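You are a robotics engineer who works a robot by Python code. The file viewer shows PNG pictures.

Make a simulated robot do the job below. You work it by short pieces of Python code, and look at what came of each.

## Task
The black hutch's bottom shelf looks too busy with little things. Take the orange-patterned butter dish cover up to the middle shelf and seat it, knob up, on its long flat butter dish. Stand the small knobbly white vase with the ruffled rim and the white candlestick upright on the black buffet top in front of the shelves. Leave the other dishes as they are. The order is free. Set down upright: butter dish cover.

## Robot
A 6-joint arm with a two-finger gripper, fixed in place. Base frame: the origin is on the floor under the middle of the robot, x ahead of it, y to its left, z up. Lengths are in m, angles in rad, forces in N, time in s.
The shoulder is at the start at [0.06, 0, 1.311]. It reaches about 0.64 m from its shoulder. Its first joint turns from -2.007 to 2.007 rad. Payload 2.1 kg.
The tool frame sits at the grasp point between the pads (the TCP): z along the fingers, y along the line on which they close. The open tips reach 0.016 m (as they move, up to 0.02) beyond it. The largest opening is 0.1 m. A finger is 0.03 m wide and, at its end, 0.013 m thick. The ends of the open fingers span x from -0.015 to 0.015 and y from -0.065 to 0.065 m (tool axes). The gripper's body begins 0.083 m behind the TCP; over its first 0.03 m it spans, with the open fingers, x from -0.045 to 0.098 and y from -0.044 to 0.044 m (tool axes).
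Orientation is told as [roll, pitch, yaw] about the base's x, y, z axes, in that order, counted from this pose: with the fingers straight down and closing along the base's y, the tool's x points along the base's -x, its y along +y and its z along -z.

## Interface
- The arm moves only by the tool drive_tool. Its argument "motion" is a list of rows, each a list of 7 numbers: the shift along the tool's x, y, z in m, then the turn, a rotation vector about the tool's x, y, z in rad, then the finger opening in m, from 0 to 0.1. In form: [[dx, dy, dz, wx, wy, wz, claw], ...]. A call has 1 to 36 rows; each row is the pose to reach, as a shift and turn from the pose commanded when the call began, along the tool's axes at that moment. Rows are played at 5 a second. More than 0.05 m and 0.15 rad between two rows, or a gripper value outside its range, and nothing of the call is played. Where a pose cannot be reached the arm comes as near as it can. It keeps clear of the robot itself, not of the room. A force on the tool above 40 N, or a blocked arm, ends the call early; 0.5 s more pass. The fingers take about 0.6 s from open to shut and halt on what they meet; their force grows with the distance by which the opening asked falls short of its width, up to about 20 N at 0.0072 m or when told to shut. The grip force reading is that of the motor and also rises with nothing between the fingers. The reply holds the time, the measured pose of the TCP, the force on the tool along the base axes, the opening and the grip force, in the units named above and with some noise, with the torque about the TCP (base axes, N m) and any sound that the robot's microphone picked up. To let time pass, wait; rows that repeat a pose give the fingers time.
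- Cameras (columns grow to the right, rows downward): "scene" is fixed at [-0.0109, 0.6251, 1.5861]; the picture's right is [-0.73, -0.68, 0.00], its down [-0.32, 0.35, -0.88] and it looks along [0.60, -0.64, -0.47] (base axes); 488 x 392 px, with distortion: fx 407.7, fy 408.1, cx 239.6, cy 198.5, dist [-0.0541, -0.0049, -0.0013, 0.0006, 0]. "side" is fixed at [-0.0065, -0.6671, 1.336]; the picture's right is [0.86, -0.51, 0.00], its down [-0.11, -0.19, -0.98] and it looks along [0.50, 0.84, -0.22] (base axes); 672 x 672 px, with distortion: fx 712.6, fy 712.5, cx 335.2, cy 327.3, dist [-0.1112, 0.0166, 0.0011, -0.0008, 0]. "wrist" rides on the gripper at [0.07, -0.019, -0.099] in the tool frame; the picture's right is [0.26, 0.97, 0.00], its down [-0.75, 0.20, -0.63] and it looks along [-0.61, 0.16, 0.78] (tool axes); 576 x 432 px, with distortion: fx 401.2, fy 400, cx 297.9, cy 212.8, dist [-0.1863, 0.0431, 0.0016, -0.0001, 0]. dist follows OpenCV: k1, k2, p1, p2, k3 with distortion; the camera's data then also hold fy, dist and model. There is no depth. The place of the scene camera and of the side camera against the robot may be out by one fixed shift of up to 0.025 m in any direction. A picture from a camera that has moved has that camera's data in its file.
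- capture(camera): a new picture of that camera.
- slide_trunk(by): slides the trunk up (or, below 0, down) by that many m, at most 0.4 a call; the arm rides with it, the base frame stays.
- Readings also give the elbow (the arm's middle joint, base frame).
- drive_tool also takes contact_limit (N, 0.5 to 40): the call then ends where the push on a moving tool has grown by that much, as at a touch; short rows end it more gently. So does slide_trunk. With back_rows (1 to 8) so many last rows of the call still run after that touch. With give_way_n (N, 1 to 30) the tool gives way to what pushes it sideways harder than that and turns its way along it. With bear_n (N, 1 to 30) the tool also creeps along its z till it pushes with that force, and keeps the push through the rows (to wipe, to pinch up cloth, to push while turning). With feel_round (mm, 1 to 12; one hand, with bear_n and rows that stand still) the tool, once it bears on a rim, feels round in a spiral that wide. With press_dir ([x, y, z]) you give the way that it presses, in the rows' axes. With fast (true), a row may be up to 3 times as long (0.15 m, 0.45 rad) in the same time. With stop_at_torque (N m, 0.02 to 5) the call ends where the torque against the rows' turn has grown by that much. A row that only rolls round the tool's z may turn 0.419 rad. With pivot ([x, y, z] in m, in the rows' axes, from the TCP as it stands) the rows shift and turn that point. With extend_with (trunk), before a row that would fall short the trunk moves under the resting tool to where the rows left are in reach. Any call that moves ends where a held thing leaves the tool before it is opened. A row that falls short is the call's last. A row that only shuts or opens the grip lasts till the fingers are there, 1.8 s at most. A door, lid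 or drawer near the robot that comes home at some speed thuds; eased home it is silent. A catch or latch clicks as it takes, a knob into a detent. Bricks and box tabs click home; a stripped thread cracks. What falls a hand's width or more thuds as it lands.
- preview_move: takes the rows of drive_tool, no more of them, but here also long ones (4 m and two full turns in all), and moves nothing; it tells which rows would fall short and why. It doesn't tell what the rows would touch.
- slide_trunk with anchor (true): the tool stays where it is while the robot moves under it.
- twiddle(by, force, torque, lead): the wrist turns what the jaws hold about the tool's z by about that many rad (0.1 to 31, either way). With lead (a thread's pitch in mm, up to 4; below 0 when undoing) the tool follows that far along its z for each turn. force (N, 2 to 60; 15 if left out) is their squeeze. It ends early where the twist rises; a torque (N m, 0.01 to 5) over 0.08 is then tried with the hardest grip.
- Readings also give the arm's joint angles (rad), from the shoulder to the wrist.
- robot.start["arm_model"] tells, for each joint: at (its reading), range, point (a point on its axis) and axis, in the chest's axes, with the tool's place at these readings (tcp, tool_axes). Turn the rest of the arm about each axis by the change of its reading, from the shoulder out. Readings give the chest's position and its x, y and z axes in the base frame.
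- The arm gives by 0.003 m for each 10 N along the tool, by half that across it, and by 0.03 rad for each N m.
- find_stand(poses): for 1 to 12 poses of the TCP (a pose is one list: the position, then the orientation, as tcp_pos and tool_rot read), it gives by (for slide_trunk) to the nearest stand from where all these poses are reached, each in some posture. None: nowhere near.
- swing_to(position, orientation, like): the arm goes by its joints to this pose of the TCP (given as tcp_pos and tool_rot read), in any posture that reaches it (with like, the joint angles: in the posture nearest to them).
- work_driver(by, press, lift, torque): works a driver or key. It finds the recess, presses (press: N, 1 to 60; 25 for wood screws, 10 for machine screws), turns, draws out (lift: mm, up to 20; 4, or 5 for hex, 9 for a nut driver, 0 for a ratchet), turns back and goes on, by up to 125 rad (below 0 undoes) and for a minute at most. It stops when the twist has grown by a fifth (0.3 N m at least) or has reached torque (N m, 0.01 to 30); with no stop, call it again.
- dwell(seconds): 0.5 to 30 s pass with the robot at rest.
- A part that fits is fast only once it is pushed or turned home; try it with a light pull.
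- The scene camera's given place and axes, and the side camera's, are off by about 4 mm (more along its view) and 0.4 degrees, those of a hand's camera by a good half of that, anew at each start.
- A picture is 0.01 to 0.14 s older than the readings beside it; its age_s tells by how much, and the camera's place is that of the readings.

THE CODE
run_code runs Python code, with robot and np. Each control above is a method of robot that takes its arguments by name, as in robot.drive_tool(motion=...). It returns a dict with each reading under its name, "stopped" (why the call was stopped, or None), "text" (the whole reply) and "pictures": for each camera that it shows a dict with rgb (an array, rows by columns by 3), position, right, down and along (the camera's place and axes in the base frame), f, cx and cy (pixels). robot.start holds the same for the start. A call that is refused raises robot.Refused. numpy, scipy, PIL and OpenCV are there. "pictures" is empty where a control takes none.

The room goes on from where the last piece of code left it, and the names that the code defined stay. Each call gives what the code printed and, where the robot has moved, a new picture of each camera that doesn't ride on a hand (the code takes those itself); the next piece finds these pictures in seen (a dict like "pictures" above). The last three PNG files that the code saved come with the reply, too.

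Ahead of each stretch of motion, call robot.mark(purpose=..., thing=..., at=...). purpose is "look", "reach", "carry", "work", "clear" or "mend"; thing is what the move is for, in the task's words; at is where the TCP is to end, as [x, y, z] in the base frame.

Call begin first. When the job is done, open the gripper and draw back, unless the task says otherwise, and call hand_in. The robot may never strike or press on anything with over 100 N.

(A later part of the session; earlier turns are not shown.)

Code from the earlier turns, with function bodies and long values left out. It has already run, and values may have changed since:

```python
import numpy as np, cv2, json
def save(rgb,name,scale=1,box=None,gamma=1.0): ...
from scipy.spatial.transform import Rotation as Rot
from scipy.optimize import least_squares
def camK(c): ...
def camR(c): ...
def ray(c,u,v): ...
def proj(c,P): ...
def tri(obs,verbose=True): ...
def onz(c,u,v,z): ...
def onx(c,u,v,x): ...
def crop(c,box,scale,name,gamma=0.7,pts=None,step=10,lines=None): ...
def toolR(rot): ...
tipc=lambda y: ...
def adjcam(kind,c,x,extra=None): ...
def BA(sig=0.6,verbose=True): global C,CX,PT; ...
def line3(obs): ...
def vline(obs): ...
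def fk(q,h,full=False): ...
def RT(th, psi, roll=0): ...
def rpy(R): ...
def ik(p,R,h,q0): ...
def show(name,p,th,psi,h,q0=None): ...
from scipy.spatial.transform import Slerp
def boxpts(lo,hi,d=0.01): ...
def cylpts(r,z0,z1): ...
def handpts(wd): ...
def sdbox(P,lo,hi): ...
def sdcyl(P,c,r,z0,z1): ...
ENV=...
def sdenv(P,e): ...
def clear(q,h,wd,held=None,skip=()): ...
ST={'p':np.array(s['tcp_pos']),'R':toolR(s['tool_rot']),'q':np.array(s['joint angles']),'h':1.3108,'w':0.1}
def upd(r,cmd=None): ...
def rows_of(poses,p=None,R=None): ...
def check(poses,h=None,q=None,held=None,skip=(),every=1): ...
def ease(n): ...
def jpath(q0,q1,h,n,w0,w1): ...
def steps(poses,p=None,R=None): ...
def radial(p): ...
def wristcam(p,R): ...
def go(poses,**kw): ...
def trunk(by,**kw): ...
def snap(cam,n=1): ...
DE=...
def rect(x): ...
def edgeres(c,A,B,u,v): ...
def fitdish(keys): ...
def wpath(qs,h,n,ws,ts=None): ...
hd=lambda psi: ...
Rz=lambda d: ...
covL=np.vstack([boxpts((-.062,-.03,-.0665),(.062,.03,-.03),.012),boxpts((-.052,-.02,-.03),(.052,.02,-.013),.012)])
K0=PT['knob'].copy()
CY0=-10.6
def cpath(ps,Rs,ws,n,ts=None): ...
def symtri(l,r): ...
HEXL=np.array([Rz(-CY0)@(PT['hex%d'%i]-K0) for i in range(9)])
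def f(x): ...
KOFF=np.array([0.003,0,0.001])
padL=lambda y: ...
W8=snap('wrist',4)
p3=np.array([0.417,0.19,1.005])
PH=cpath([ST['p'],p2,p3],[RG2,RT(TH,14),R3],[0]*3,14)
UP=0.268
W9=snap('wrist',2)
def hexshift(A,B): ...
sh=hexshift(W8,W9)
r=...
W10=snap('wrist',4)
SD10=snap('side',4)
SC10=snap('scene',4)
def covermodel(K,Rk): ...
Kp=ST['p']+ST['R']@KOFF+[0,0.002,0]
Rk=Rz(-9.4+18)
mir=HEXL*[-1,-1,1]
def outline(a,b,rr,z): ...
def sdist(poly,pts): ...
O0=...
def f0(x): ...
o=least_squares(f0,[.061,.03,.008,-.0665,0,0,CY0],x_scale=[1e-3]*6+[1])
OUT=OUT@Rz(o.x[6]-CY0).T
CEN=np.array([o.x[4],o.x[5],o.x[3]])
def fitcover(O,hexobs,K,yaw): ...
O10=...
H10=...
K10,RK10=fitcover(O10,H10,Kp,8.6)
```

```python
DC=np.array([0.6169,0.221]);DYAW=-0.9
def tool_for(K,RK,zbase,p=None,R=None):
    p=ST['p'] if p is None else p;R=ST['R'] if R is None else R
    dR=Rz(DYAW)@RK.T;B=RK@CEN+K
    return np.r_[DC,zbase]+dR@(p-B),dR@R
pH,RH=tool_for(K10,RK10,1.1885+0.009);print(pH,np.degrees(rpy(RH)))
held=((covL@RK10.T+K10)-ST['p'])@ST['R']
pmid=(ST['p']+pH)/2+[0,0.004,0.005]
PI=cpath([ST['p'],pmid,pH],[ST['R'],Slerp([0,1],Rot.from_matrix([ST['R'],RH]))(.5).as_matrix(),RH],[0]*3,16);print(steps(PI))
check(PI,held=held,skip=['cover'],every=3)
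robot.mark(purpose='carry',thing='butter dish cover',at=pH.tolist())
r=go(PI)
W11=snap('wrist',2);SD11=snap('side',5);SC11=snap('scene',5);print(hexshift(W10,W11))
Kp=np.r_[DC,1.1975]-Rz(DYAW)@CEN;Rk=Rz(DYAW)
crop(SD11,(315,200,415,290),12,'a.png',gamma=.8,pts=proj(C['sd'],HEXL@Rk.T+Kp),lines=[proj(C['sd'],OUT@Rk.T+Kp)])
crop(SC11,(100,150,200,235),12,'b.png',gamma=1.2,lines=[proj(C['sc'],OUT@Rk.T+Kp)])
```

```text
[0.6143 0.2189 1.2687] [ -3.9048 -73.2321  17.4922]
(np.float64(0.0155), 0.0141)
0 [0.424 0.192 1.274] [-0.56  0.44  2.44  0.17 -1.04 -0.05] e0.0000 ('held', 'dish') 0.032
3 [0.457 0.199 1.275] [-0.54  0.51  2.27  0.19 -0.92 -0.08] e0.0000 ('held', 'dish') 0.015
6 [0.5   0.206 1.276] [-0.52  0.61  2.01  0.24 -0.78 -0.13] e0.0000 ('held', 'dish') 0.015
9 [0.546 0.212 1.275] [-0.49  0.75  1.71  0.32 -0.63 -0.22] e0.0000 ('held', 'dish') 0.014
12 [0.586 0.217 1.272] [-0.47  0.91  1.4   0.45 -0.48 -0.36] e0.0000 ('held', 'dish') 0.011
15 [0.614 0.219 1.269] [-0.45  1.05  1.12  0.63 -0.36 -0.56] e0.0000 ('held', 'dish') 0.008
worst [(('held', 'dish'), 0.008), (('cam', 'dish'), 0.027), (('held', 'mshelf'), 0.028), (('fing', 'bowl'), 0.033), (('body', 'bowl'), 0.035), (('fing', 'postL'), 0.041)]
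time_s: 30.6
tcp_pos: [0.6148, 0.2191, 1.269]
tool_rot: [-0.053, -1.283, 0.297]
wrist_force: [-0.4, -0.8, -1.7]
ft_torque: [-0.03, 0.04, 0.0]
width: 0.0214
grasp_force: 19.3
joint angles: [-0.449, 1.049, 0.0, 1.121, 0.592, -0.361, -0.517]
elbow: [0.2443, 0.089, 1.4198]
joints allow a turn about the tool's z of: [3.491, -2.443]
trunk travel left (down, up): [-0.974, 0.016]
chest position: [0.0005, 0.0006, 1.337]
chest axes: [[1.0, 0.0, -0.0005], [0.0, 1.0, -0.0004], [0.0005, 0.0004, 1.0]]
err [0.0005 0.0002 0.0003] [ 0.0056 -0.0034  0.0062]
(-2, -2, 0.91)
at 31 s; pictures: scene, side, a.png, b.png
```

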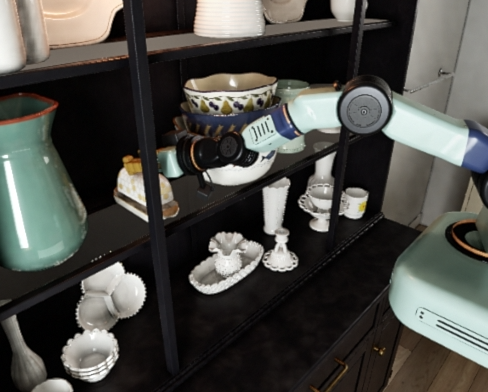

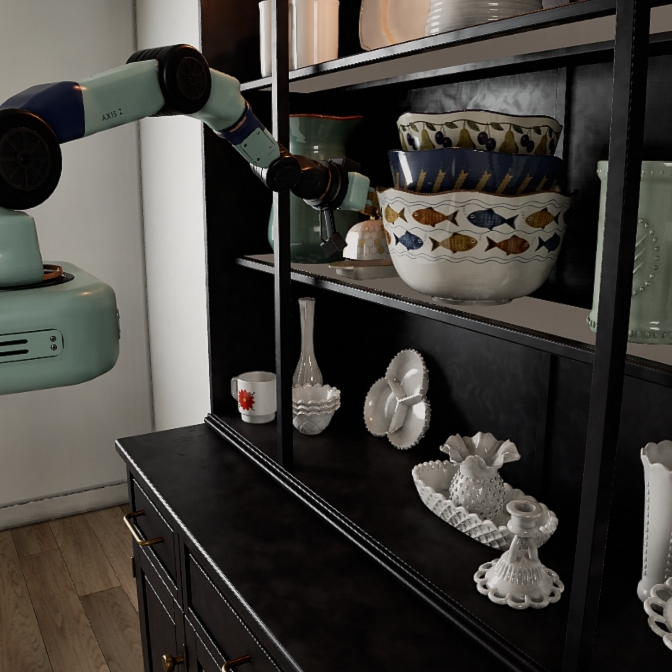

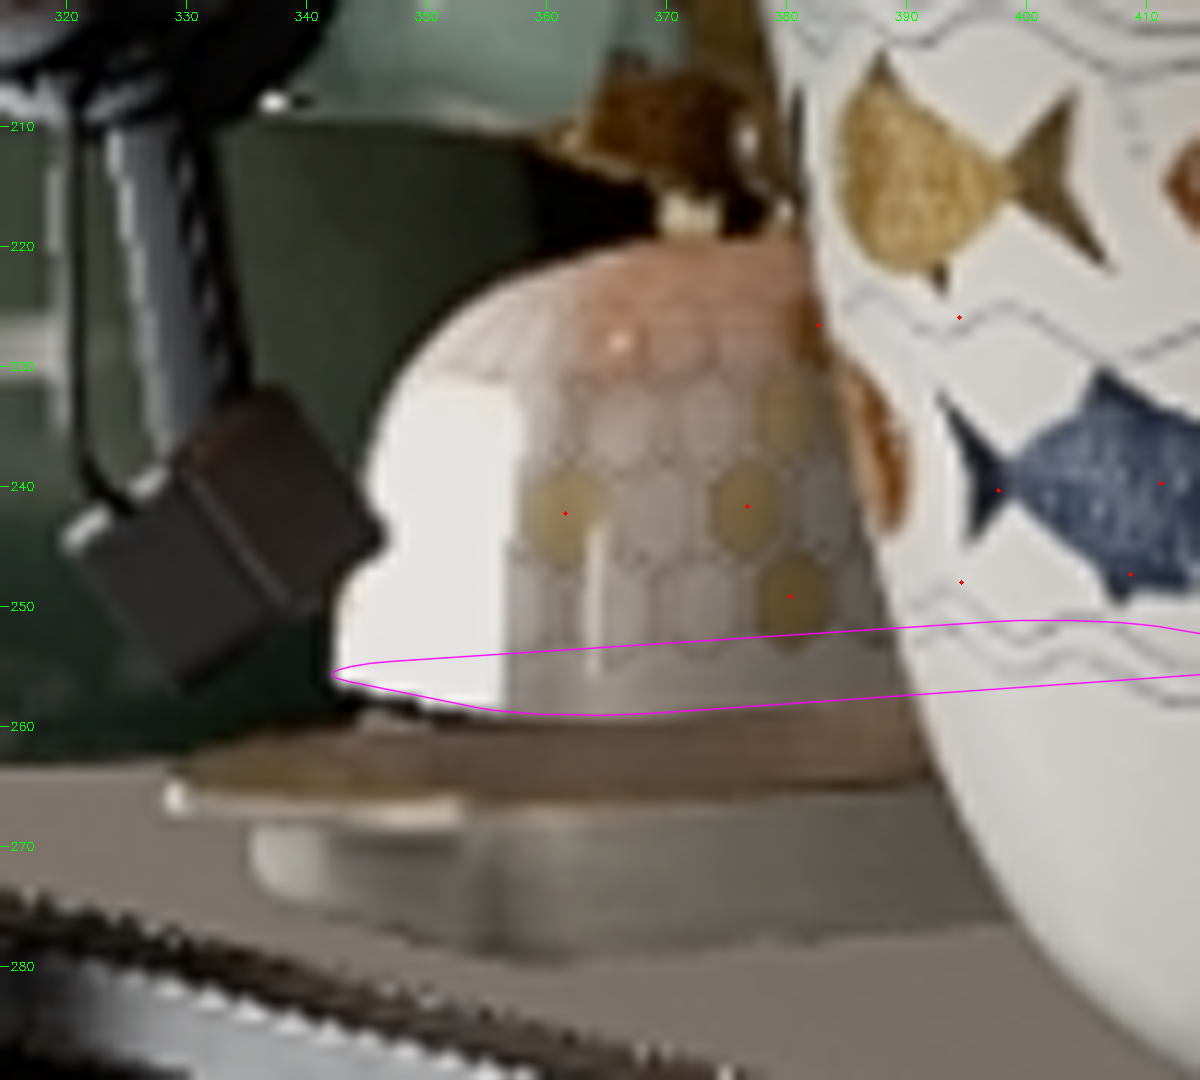

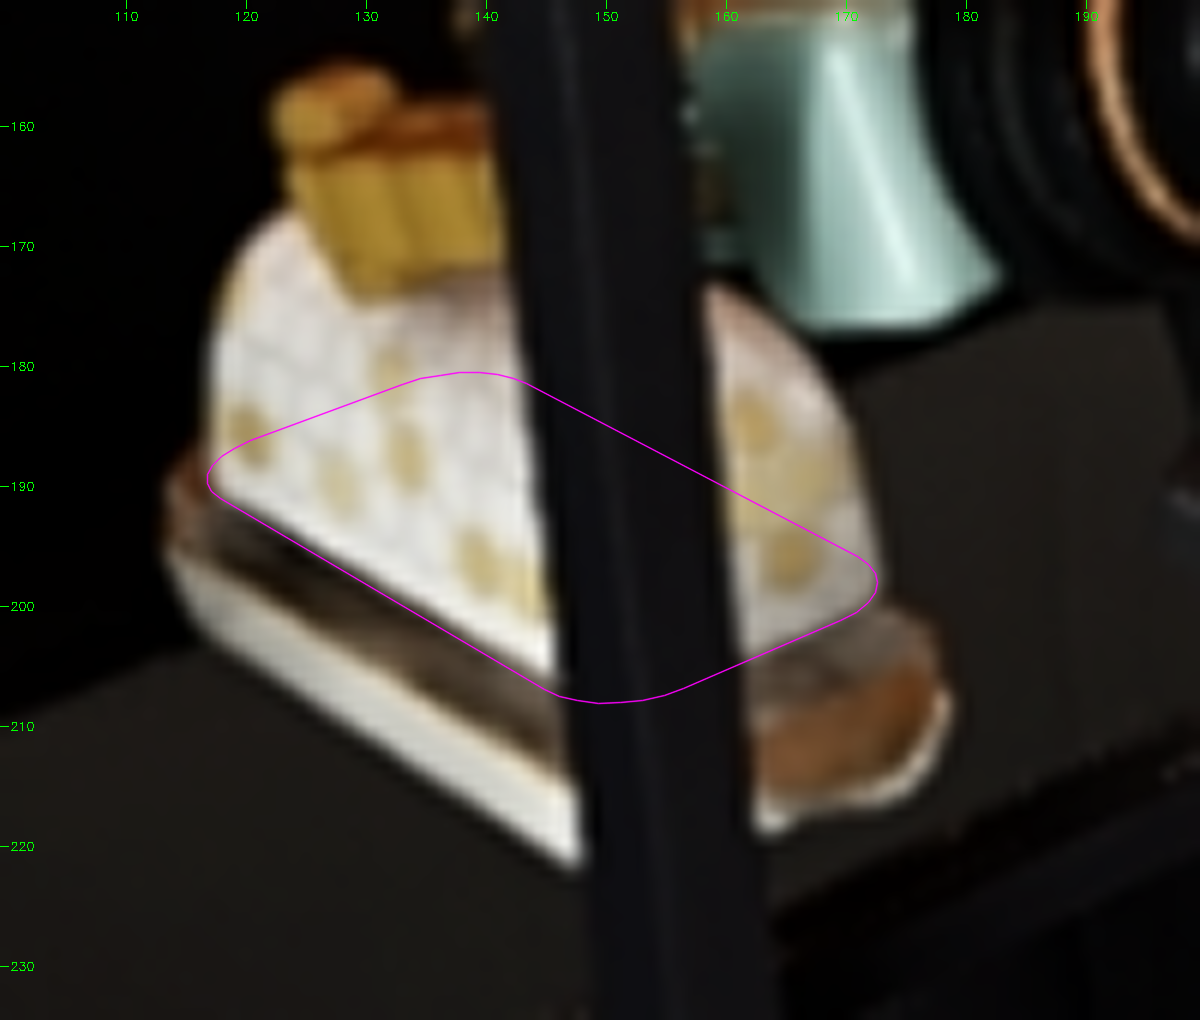

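```python
dzs=[.003,.007,.011,.015,.018,.020,.0215,.0228,.0238,.0248,.0258,.0268,.0278,.0288]
PJ_=[(pH-[0,0,d],RH,0) for d in dzs]
robot.mark(purpose='carry',thing='butter dish cover',at=(pH-[0,0,.0245]).tolist())
r=go(PJ_,contact_limit=2.5)
print('travel',pH-ST['pm'])
W12=snap('wrist',2);SD12=snap('side',5);SC12=snap('scene',5);print(hexshift(W11,W12))
Kp=np.r_[DC,1.173]-Rz(DYAW)@CEN;Rk=Rz(DYAW)
crop(SD12,(315,210,415,300),12,'a.png',gamma=.8,pts=proj(C['sd'],HEXL@Rk.T+Kp))
crop(SC12,(100,150,200,235),12,'b.png',gamma=1.2)
```

```text
time_s: 33.9
tcp_pos: [0.6148, 0.2207, 1.2432]
tool_rot: [-0.05, -1.279, 0.285]
wrist_force: [-0.4, 0.1, -3.0]
ft_torque: [0.01, 0.03, -0.02]
width: 0.0214
grasp_force: 20.3
joint angles: [-0.452, 1.121, 0.0, 1.101, 0.552, -0.41, -0.464]
elbow: [0.2485, 0.0927, 1.4072]
joints allow a turn about the tool's z of: [3.491, -2.443]
trunk travel left (down, up): [-0.972, 0.018]
chest position: [0.0003, 0.0008, 1.337]
chest axes: [[1.0, 0.0, -0.0004], [0.0, 1.0, -0.0005], [0.0004, 0.0005, 1.0]]
stopped in row 14: the force on the tool changed by as much as was asked; the commanded pose now lies on the row's line, as far along as the tool got
err [0.0005 0.0018 0.0033] [ 0.0053  0.0007 -0.0029]
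travel [-0.0005 -0.0018  0.0255]
(0, 1, 0.98)
at 34 s; pictures: scene, side, a.png, b.png
```

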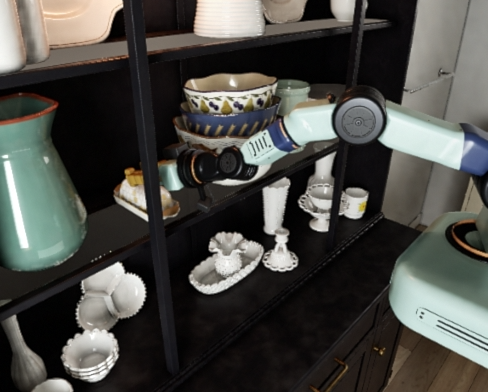

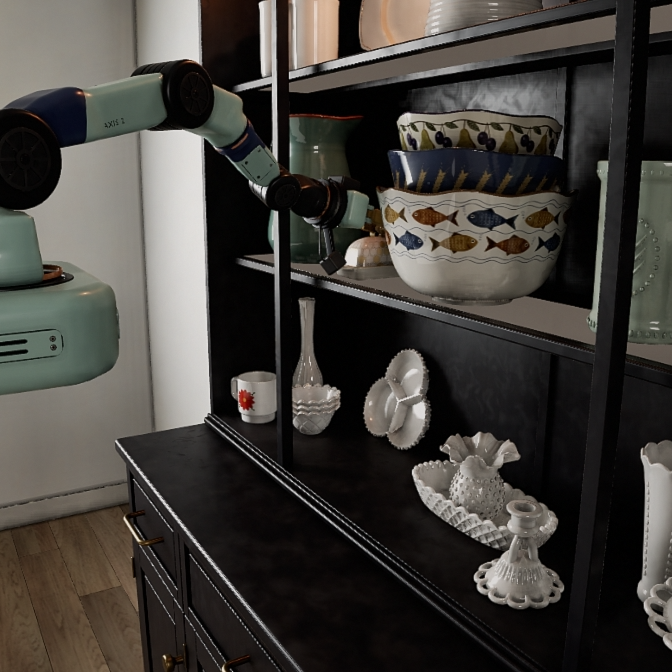

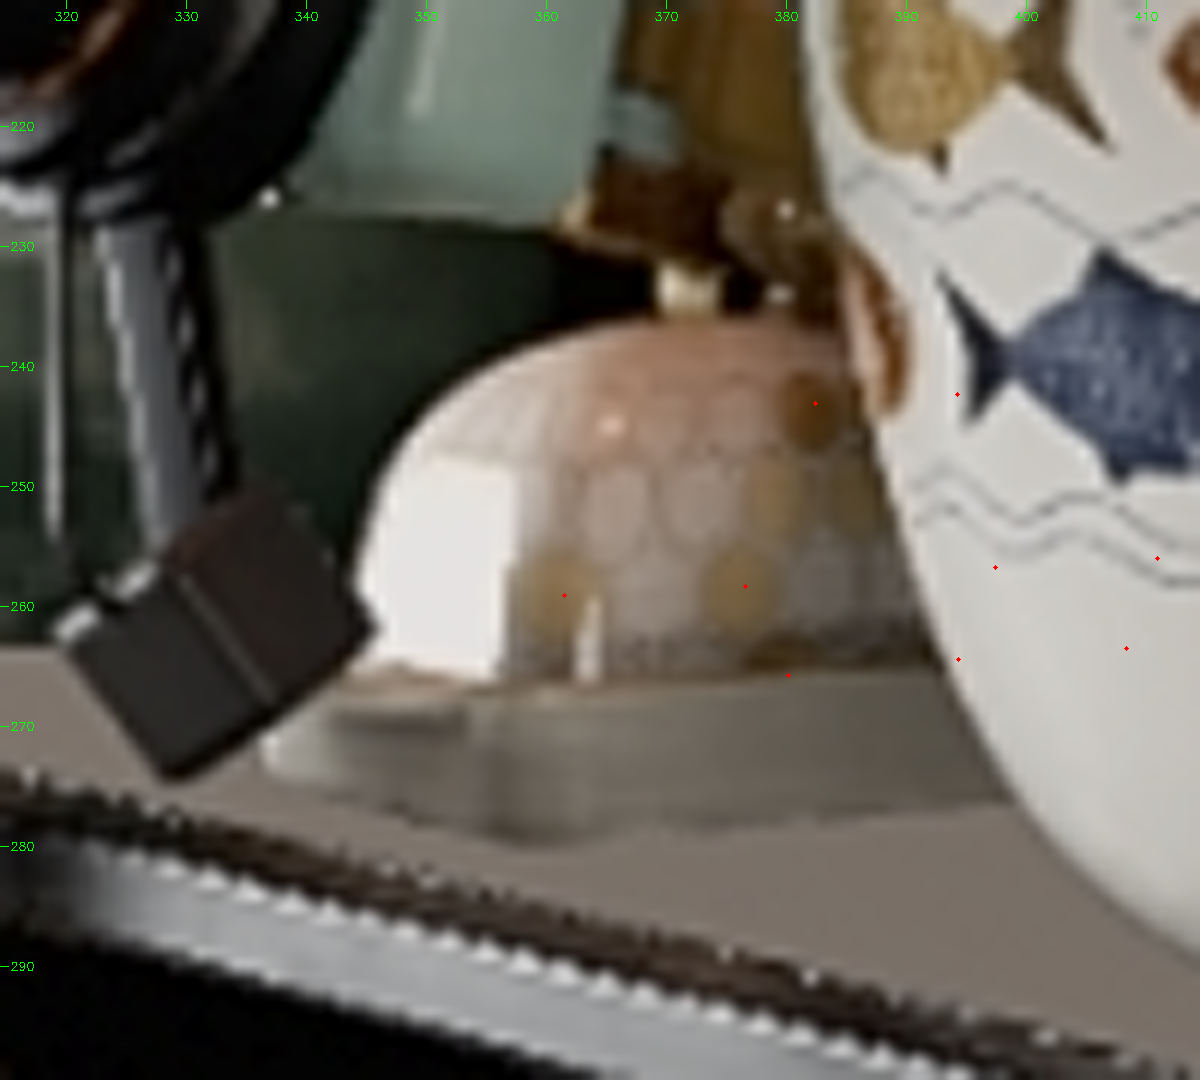

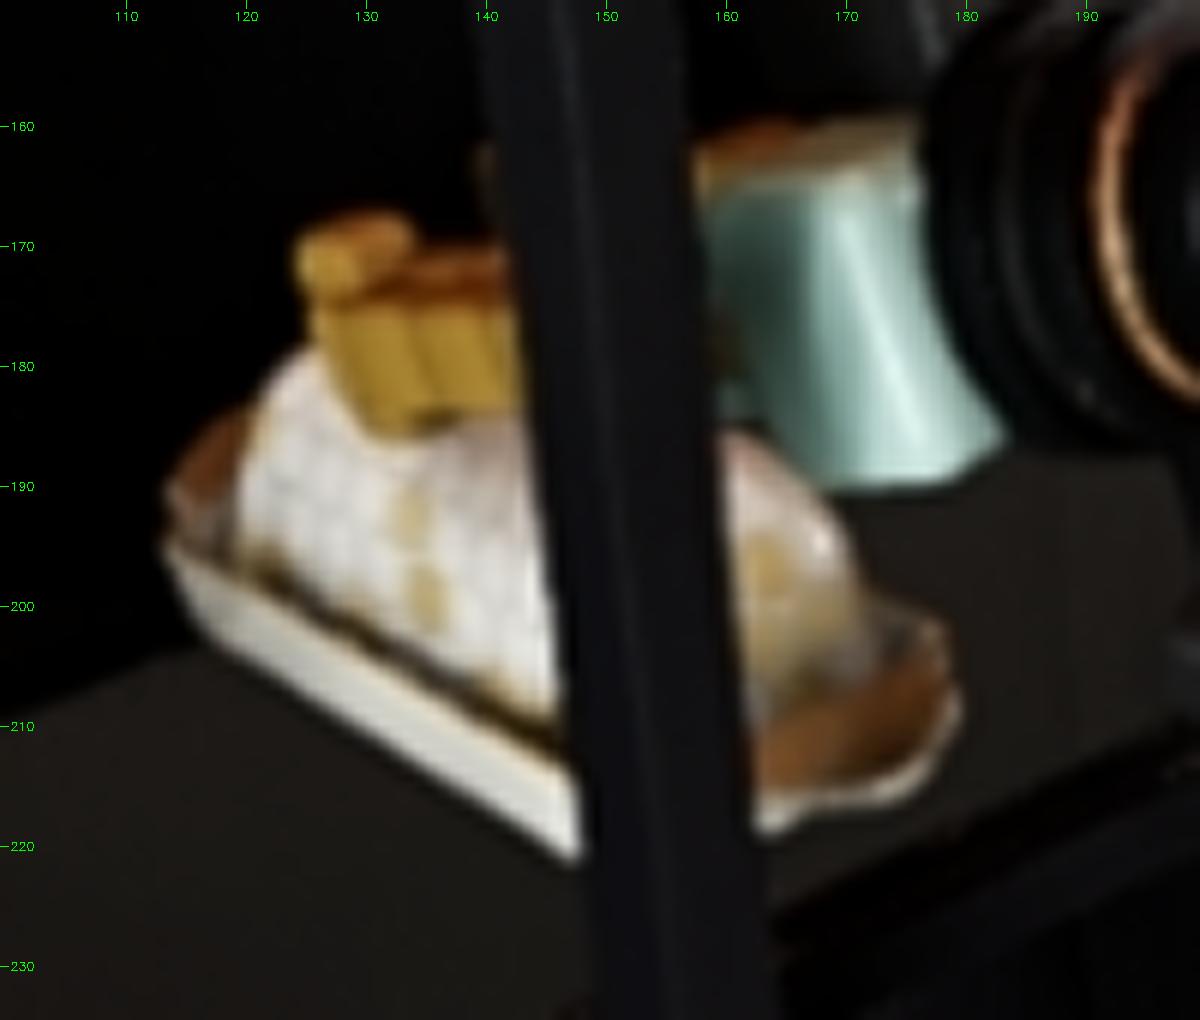

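```python
crop(SD12,(405,420,575,620),7,'a.png',gamma=.9)
crop(SC12,(180,215,310,300),10,'b.png',gamma=1.8)
V=tri([(C['sc'],227.8,263),(C['sd'],476.8,491)]);Vt=tri([(C['sc'],227.5,243),(C['sd'],480,450)])
Cn=tri([(C['sc'],281.8,231),(C['sd'],524,507)]);Cb=tri([(C['sc'],280.5,260),(C['sd'],518.5,584)])
```

```text
[ 0.6149 -0.0091  0.9014] [array([-0.2, -0.4]), array([-0.5,  0.7])]
[ 0.616  -0.0111  0.9627] [array([0.1, 0.2]), array([ 0.3, -0.3])]
[ 0.5498 -0.1576  0.9597] [array([0.1, 0.2]), array([ 0.3, -0.4])]
[ 0.5493 -0.1585  0.8617] [array([-0. , -0.1]), array([-0.2,  0.2])]
at 34 s; pictures: a.png, b.png
```

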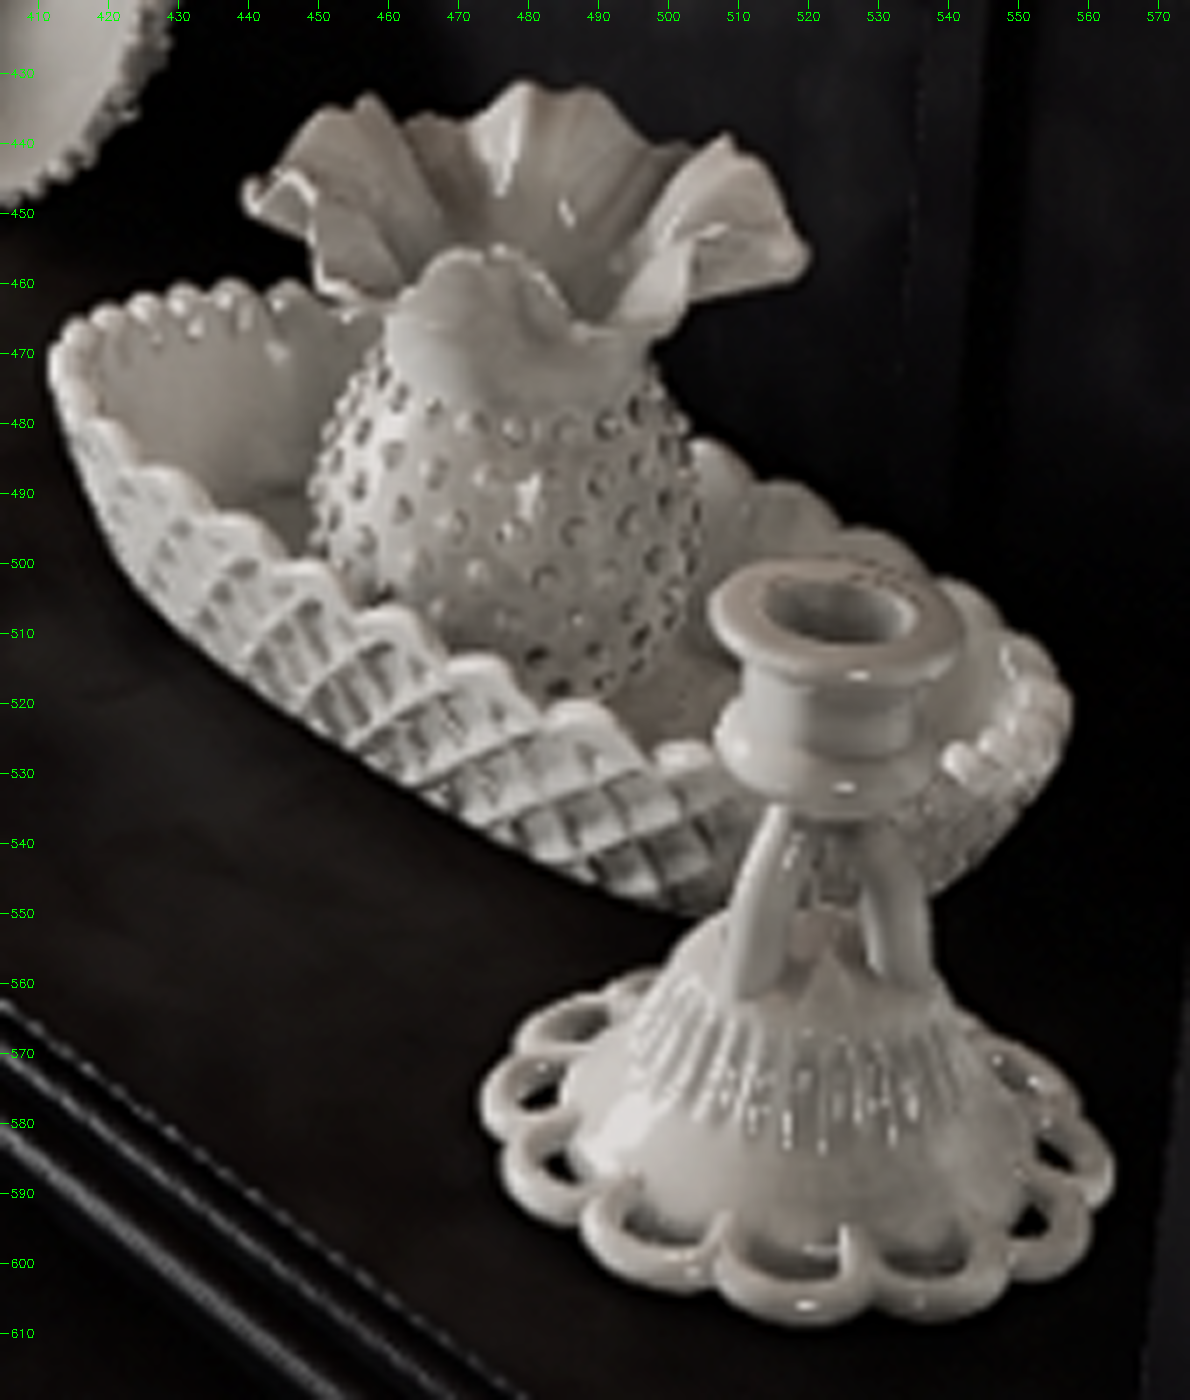

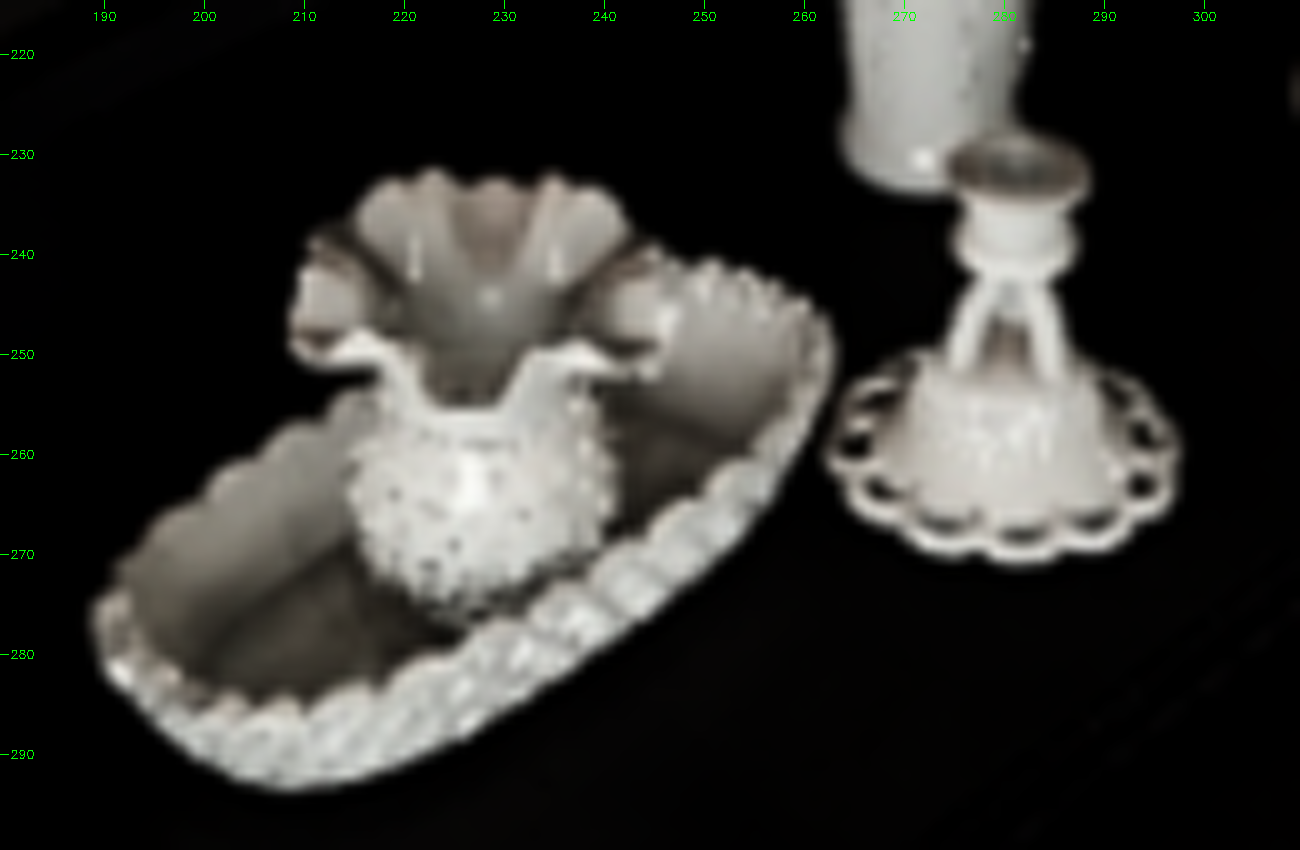

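```python
VC=np.array([0.6153,-0.010]);CC=np.array([0.5495,-0.158])
def profile(c,cen,pts):
    n=np.r_[cen-c['position'][:2],0];n/=np.linalg.norm(n);t=np.array([n[1],-n[0],0]);out=[]
    for u,v in pts:
        o,d=ray(c,u,v);P=o+d*((np.r_[cen,0]-o)@n)/(d@n);out.append((round(float((P-np.r_[cen,0])@t),4),round(float(P[2]),4)))
    return out
print('vase',profile(C['sd'],VC,[(448.5,492),(505.5,494),(453,479),(502,479),(459,468),(497,470),(504,462),(520,456),(439,449),(450,453)]))
print('candle',profile(C['sd'],CC,[(505.7,506),(542.5,508),(510.5,517),(536,518),(507,524),(538,526),(514.5,535),(533,540),(508.5,550),(538,554),(473,577),(564,587)]))
print('boat rim z',[onx(C['sd'],u,v,0.565)[1:] for u,v in[(450,500),(462,506),(474,513),(489,520)]], tri([(C['sd'],412,470),(C['sc'],197,284)]))
ENV['cover']=('b',(.555,.19,1.17),(.68,.252,1.222));ENV['vase']=('c',tuple(VC),.053,.945,.975);ENV['vaseb']=('c',tuple(VC),.037,.86,.92)
ENV['candle']=('c',tuple(CC),.021,.85,.96);ENV['candleb']=('c',tuple(CC),.054,.85,.885);ENV['bowl']=('c',(.612,0),.128,1.22,1.39)
pS=ST['p'].copy();RS=ST['R'].copy()
pa=pS+[-.022,-.003,.016];pb=np.array([0.50,0.185,1.275]);pc=np.array([0.43,0.085,1.262]);Rc_=RT(34,8)
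PK=[(pS,RS,0.042)]+cpath([pS,pa,pb,pc],[RS,RS,RT(22,13),Rc_],[.042,.05,.08,.1],14);print(steps(PK))
q=check(PK,every=2)
for dz in(-.05,-.1,-.15,-.267):
    c=clear(q,ST['h']+dz,.1);k=min(c,key=c.get);print(dz,k,round(c[k],3))
print(proj(wristcam(pc-[0,0,.267],Rc_),[[*VC,.865],[*VC,.935],[*VC,.97],[*CC,.86],[*CC,.96]]))
for p,th,psi in[((.6153,-.01,.935),19,0),((.6153,-.01,.98),19,0),((.378,.19,.903),19,62),((.347,.133,.903),19,62),((.5495,-.158,.94),22,-18),((.378,-.2,.913),22,-62)]:
    check([(np.array(p),RT(th,psi),.048)],h=1.07,q=[0,1,0,1.8,0,-1,0],skip=['vase','vaseb','candle'])
```

```text
vase [(-0.0381, 0.8978), (0.038, 0.9017), (-0.0329, 0.9174), (0.0321, 0.923), (-0.0256, 0.9341), (0.0248, 0.9354), (0.0332, 0.9475), (0.0535, 0.9577), (-0.0533, 0.9592), (-0.0384, 0.9546)]
candle [(-0.0205, 0.9581), (0.0197, 0.9606), (-0.0144, 0.9452), (0.0136, 0.9476), (-0.0177, 0.9361), (0.0165, 0.9381), (-0.0085, 0.9235), (0.0123, 0.9201), (-0.0139, 0.9037), (0.0192, 0.9033), (-0.052, 0.8627), (0.0513, 0.8655)]
[0.6017 0.1092 0.8985] [array([ 3.5, -4.2]), array([1.3, 3. ])]
boat rim z [array([-0.0137,  0.9041]), array([-0.0376,  0.9056]), array([-0.0605,  0.9057]), array([-0.0878,  0.908 ])] [0.6017 0.1092 0.8985]
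(np.float64(0.0227), 0.0391)
0 [0.615 0.221 1.243] [-0.46  1.13  1.09  0.57 -0.41 -0.48] e0.0000 ('fing', 'cover') 0.001
2 [0.592 0.218 1.259] [-0.48  0.97  1.33  0.52 -0.49 -0.41] e0.0000 ('fing', 'cover') 0.017
4 [0.556 0.209 1.268] [-0.51  0.8   1.61  0.51 -0.56 -0.36] e0.0000 ('fing', 'cover') 0.025
6 [0.515 0.193 1.274] [-0.53  0.61  1.9   0.49 -0.62 -0.31] e0.0000 ('fing', 'bowl') 0.030
8 [0.482 0.171 1.275] [-0.52  0.47  2.1   0.51 -0.61 -0.29] e0.0000 ('fing', 'bowl') 0.025
10 [0.456 0.141 1.272] [-0.48  0.34  2.26  0.5  -0.57 -0.28] e0.0000 ('fing', 'bowl') 0.021
12 [0.439 0.109 1.267] [-0.39  0.24  2.37  0.42 -0.51 -0.24] e0.0000 ('fing', 'bowl') 0.020
14 [0.43  0.085 1.262] [-0.31  0.2   2.43  0.31 -0.47 -0.18] e0.0000 ('fing', 'bowl') 0.022
worst [(('fing', 'cover'), 0.001), (('cam', 'dish'), 0.01), (('cam', 'mshelf'), 0.018), (('fing', 'bowl'), 0.02), (('body', 'cover'), 0.028), (('fing', 'dish'), 0.034)]
-0.05 ('fing', 'bowl') 0.023
-0.1 ('fing', 'bowlb') 0.04
-0.15 ('fing', 'mshelf') 0.06
-0.267 ('wrist', 'shoulder') 0.067
[[ 140.2086  -25.2757]
 [ 116.1451   65.0202]
 [ 105.3317  112.4043]
 [-263.097  -257.3558]
 [-220.0182   11.6589]]
0 [ 0.615 -0.01   0.935] [ 0.03  1.05  1.47 -0.05 -0.62  0.03] e0.0000 ('cam', 'bshelf') 0.014
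worst [(('cam', 'bshelf'), 0.014), (('fing', 'boat'), 0.017), (('cam', 'buffet'), 0.039), (('body', 'boat'), 0.053), (('fing', 'bshelf'), 0.054), (('cam', 'boat'), 0.059)]
0 [ 0.615 -0.01   0.98 ] [ 0.03  0.9   1.51 -0.05 -0.51  0.04] e0.0000 ('cam', 'bshelf') 0.059
worst [(('cam', 'bshelf'), 0.059), (('fing', 'boat'), 0.062), (('cam', 'boat'), 0.069), (('neck', 'mshelf'), 0.081), (('wrist', 'mshelf'), 0.081), (('wrist', 'bowlb'), 0.082)]
0 [0.378 0.19  0.903] [-0.03  0.93  2.23 -1.05 -1.25 -0.02] e0.0000 ('cam', 'buffet') 0.007
worst [(('cam', 'buffet'), 0.007), (('fing', 'bshelf'), 0.043), (('fing', 'buffet'), 0.047), (('wrist', 'chest'), 0.059), (('neck', 'buffet'), 0.065), (('body', 'buffet'), 0.067)]
0 [0.347 0.133 0.903] [ 0.26  0.92  2.35 -1.3  -1.27 -0.14] e0.0000 ('cam', 'buffet') 0.007
worst [(('cam', 'buffet'), 0.007), (('wrist', 'chest'), 0.032), (('fore', 'chest'), 0.042), (('fing', 'buffet'), 0.047), (('neck', 'chest'), 0.055), (('wrist', 'shoulder'), 0.064)]
0 [ 0.55  -0.158  0.94 ] [ 0.31  0.88  1.77  0.   -0.69 -0.  ] e0.0000 ('fing', 'boat') 0.024
worst [(('fing', 'boat'), 0.024), (('fing', 'candleb'), 0.034), (('cam', 'bshelf'), 0.038), (('cam', 'buffet'), 0.051), (('fing', 'bshelf'), 0.059), (('cam', 'candleb'), 0.061)]
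0 [ 0.378 -0.2    0.913] [ 0.09  0.83  2.26  1.01 -1.16 -0.05] e0.0000 ('cam', 'buffet') 0.024
worst [(('cam', 'buffet'), 0.024), (('fing', 'bshelf'), 0.049), (('fing', 'buffet'), 0.057), (('wrist', 'chest'), 0.07), (('fing', 'candleb'), 0.08), (('fore', 'chest'), 0.08)]
at 34 s; pictures: none, as the robot has not moved
```

```python
pb=np.array([0.50,0.19,1.272]);pc=np.array([0.435,0.135,1.262]);Rc_=RT(28,12)
PK=[(pS,RS,0.044)]+cpath([pS,pa,pb,pc],[RS,RS,RT(21,14),Rc_],[.044,.046,.05,.06],12);print(steps(PK))
q=check(PK,every=4)
robot.mark(purpose='clear',thing='butter dish cover',at=pc.tolist())
r=go(PK)
SD13=snap('side',5);SC13=snap('scene',5);W13=snap('wrist',4)
crop(SD13,(315,210,415,300),12,'a.png',gamma=.8,pts=proj(C['sd'],HEXL@Rk.T+Kp))
crop(SC13,(100,150,200,235),12,'b.png',gamma=1.2,pts=proj(C['sc'],[Kp]))
c13=adjcam('wrist',W13,CX)
crop(W13,(0,0,576,432),2,'c.png',step=50,pts=proj(c13,[Kp]))
```

```text
(np.float64(0.0224), 0.0299)
0 [0.615 0.221 1.243] [-0.46  1.13  1.09  0.57 -0.41 -0.48] e0.0000 ('fing', 'cover') 0.001
4 [0.556 0.21  1.267] [-0.5   0.8   1.62  0.48 -0.57 -0.34] e0.0000 ('fing', 'cover') 0.024
8 [0.478 0.177 1.271] [-0.53  0.48  2.13  0.45 -0.67 -0.24] e0.0000 ('fing', 'bowl') 0.046
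12 [0.435 0.135 1.262] [-0.48  0.31  2.4   0.38 -0.67 -0.18] e0.0000 ('fing', 'bowl') 0.045
worst [(('fing', 'cover'), 0.001), (('cam', 'dish'), 0.01), (('cam', 'mshelf'), 0.018), (('body', 'cover'), 0.028), (('fing', 'dish'), 0.034), (('fing', 'bowl'), 0.042)]
time_s: 37.3
tcp_pos: [0.4343, 0.1336, 1.262]
tool_rot: [-0.007, -1.086, 0.217]
wrist_force: [0.3, 0.9, 0.8]
ft_torque: [0.0, -0.02, 0.0]
width: 0.06
grasp_force: 0.1
joint angles: [-0.468, 0.309, 0.0, 2.403, 0.372, -0.675, -0.176]
elbow: [0.1431, 0.0418, 1.5355]
joints allow a turn about the tool's z of: [3.142, -2.793]
trunk travel left (down, up): [-0.972, 0.018]
chest position: [-0.0006, 0.0005, 1.3365]
chest axes: [[1.0, 0.0, 0.0002], [0.0, 1.0, 0.0001], [-0.0002, -0.0001, 1.0]]
err [-0.0007 -0.0014  0.    ] [-0.0024 -0.0045  0.0014]
at 37 s; pictures: scene, side, a.png, b.png, c.png
```

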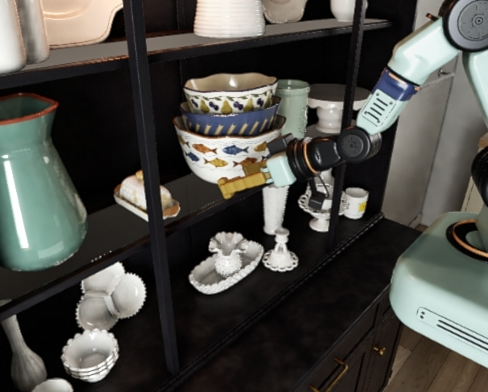

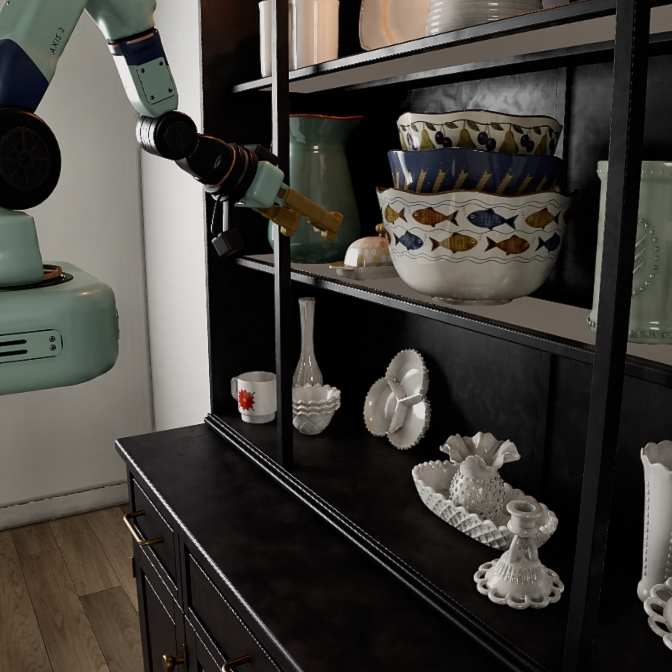

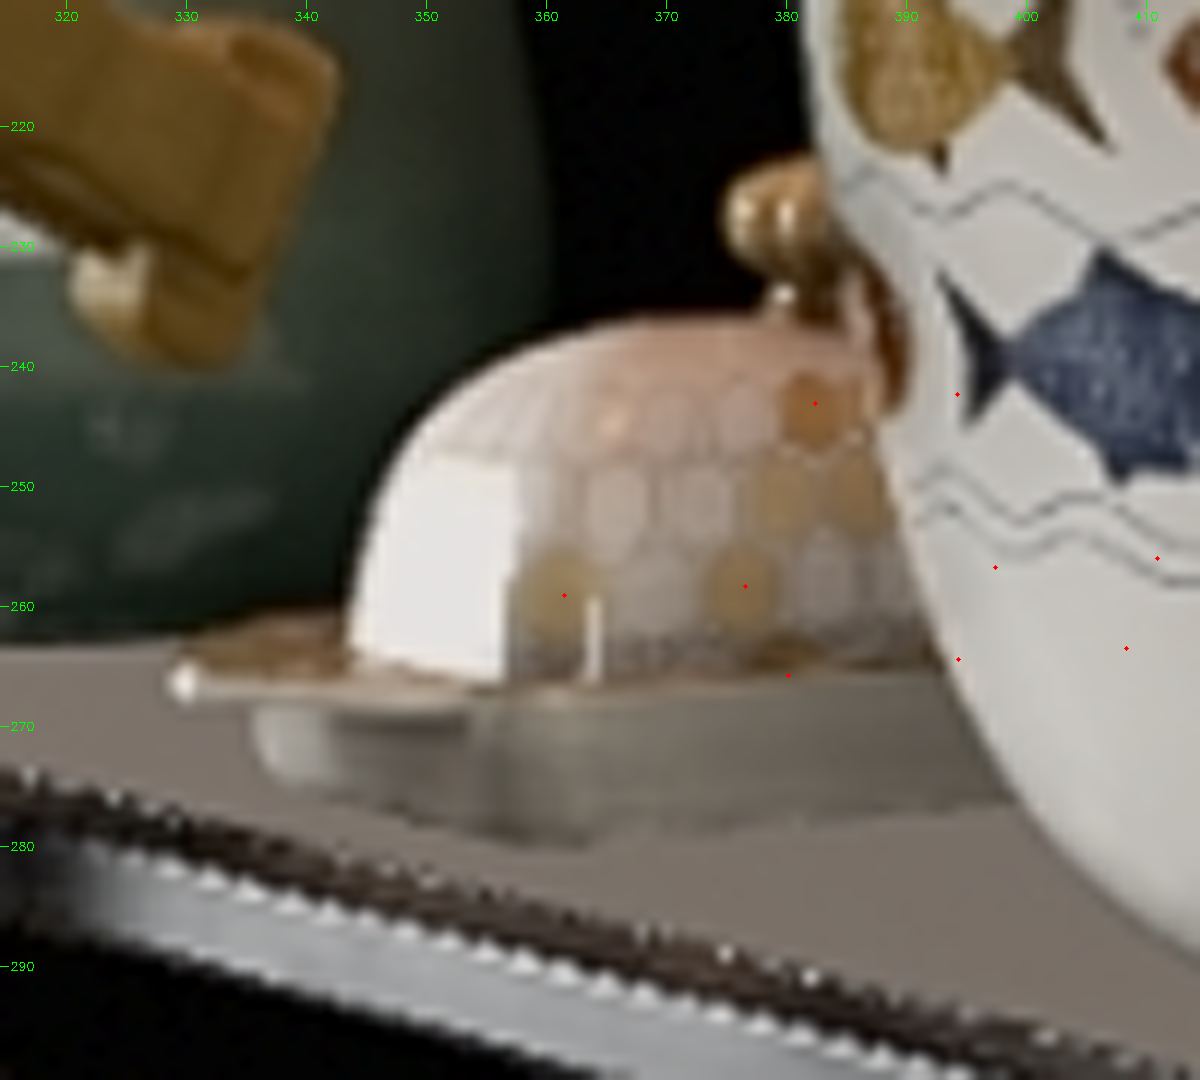

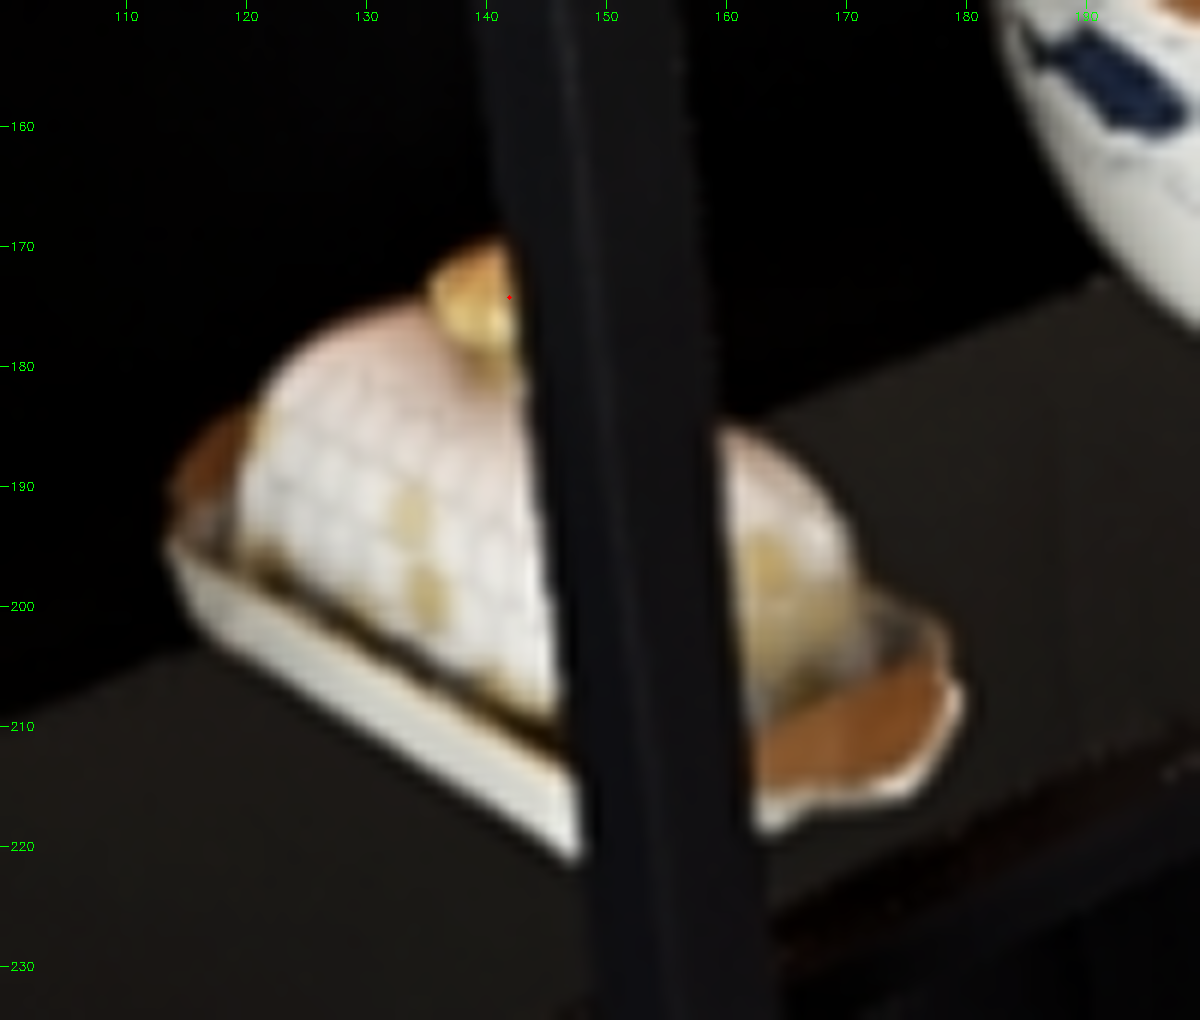

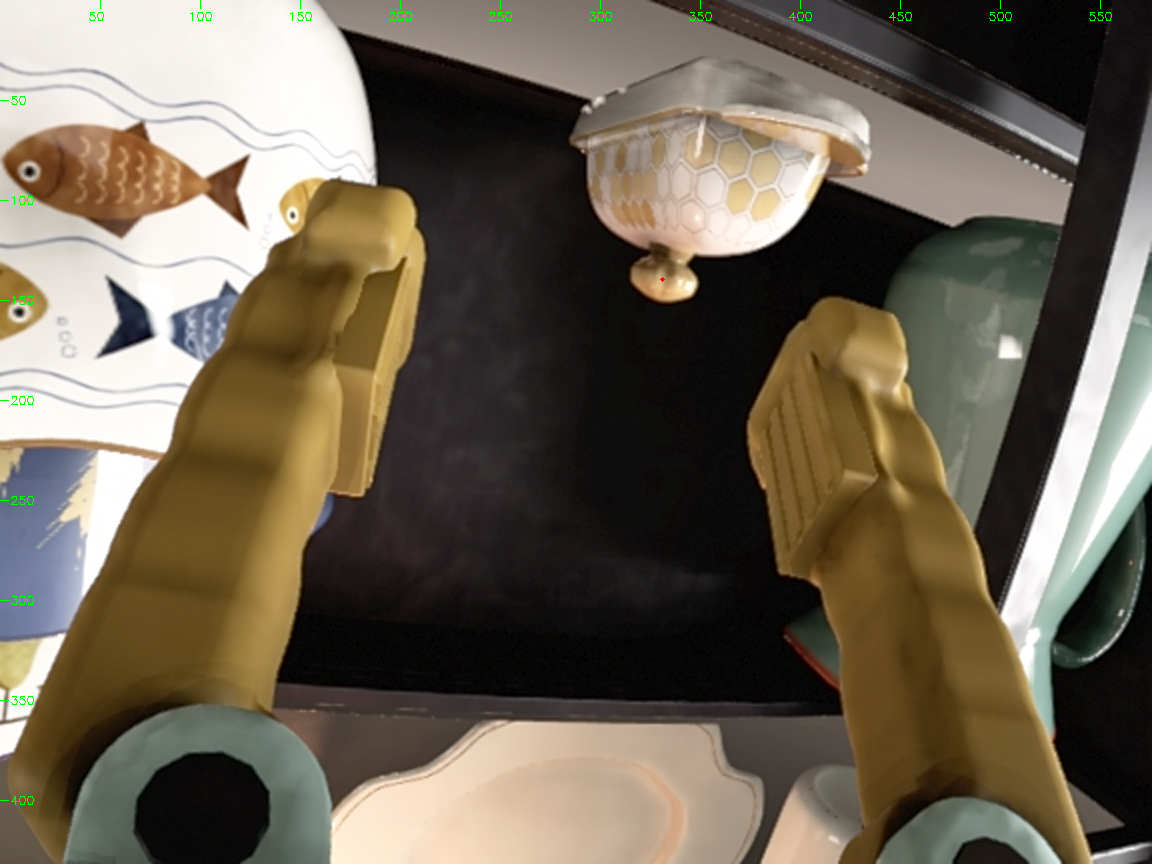

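```python
ENV['boat']=('b',(.563,-.125,.85),(.675,.11,.906))
pV0=np.array([0.525,-0.009,0.945]);RV=RT(22,-1)
robot.mark(purpose='reach',thing='small knobbly white vase',at=pV0.tolist())
r=trunk(-0.267)
PL=cpath([ST['p'],np.array([0.462,0.04,0.97]),pV0],[ST['R'],RT(25,3),RV],[.06,.08,.085],11);print(steps(PL))
check(PL,every=3)
r=go(PL)
W14=snap('wrist',4);SD14=snap('side',4);SC14=snap('scene',4);POSE14=(ST['pm'].copy(),ST['Rm'].copy())
c14=adjcam('wrist',W14,CX)
crop(W14,(0,0,576,432),2,'a.png',step=50,gamma=1,pts=proj(c14,[[*VC,z] for z in(.9,.92,.935,.95,.97)]))
```

```text
time_s: 41.0
tcp_pos: [0.4331, 0.1333, 0.9966]
tool_rot: [-0.009, -1.086, 0.217]
wrist_force: [-0.4, 0.1, 0.0]
ft_torque: [0.0, 0.01, 0.01]
width: 0.06
grasp_force: 0.0
joint angles: [-0.469, 0.314, 0.0, 2.403, 0.374, -0.681, -0.175]
elbow: [0.1459, 0.044, 1.2731]
trunk travel left (down, up): [-0.705, 0.285]
chest position: [0.0004, -0.0002, 1.0715]
chest axes: [[1.0, 0.0, 0.0], [0.0, 1.0, -0.0002], [0.0, 0.0002, 1.0]]
(np.float64(0.0196), 0.0334)
0 [0.435 0.124 0.993] [-0.44  0.32  2.43  0.34 -0.71 -0.15] e0.0000 ('wrist', 'shoulder') 0.071
3 [0.446 0.074 0.981] [-0.27  0.38  2.47  0.18 -0.83 -0.06] e0.0000 ('wrist', 'shoulder') 0.065
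6 [0.472 0.026 0.964] [-0.09  0.53  2.38  0.07 -0.92 -0.02] e0.0000 ('fing', 'vase') 0.064
9 [ 0.515 -0.004  0.949] [ 0.01  0.71  2.15  0.   -0.9  -0.  ] e0.0000 ('fing', 'vase') 0.032
10 [ 0.525 -0.009  0.945] [ 0.02  0.75  2.09 -0.   -0.88  0.  ] e0.0000 ('fing', 'vase') 0.025
worst [(('fing', 'vase'), 0.025), (('fing', 'boat'), 0.03), (('fing', 'vaseb'), 0.049), (('fing', 'candleb'), 0.055), (('cam', 'buffet'), 0.056), (('cam', 'bshelf'), 0.059)]
time_s: 43.6
tcp_pos: [0.5236, -0.0116, 0.9456]
tool_rot: [-0.015, -1.188, -0.002]
wrist_force: [0.4, 0.7, -0.2]
ft_torque: [0.01, -0.01, 0.01]
width: 0.0845
grasp_force: 0.0
joint angles: [0.03, 0.747, 0.0, 2.086, -0.016, -0.88, 0.0]
elbow: [0.2284, -0.0068, 1.2103]
joints allow a turn about the tool's z of: [2.967, -2.967]
trunk travel left (down, up): [-0.705, 0.285]
chest position: [0.0005, -0.0002, 1.0716]
chest axes: [[1.0, 0.0, -0.0001], [0.0, 1.0, -0.0001], [0.0001, 0.0001, 1.0]]
err [-0.0014 -0.0026  0.0006] [-0.0056 -0.0011  0.0015]
at 44 s; pictures: scene, side, a.png
```

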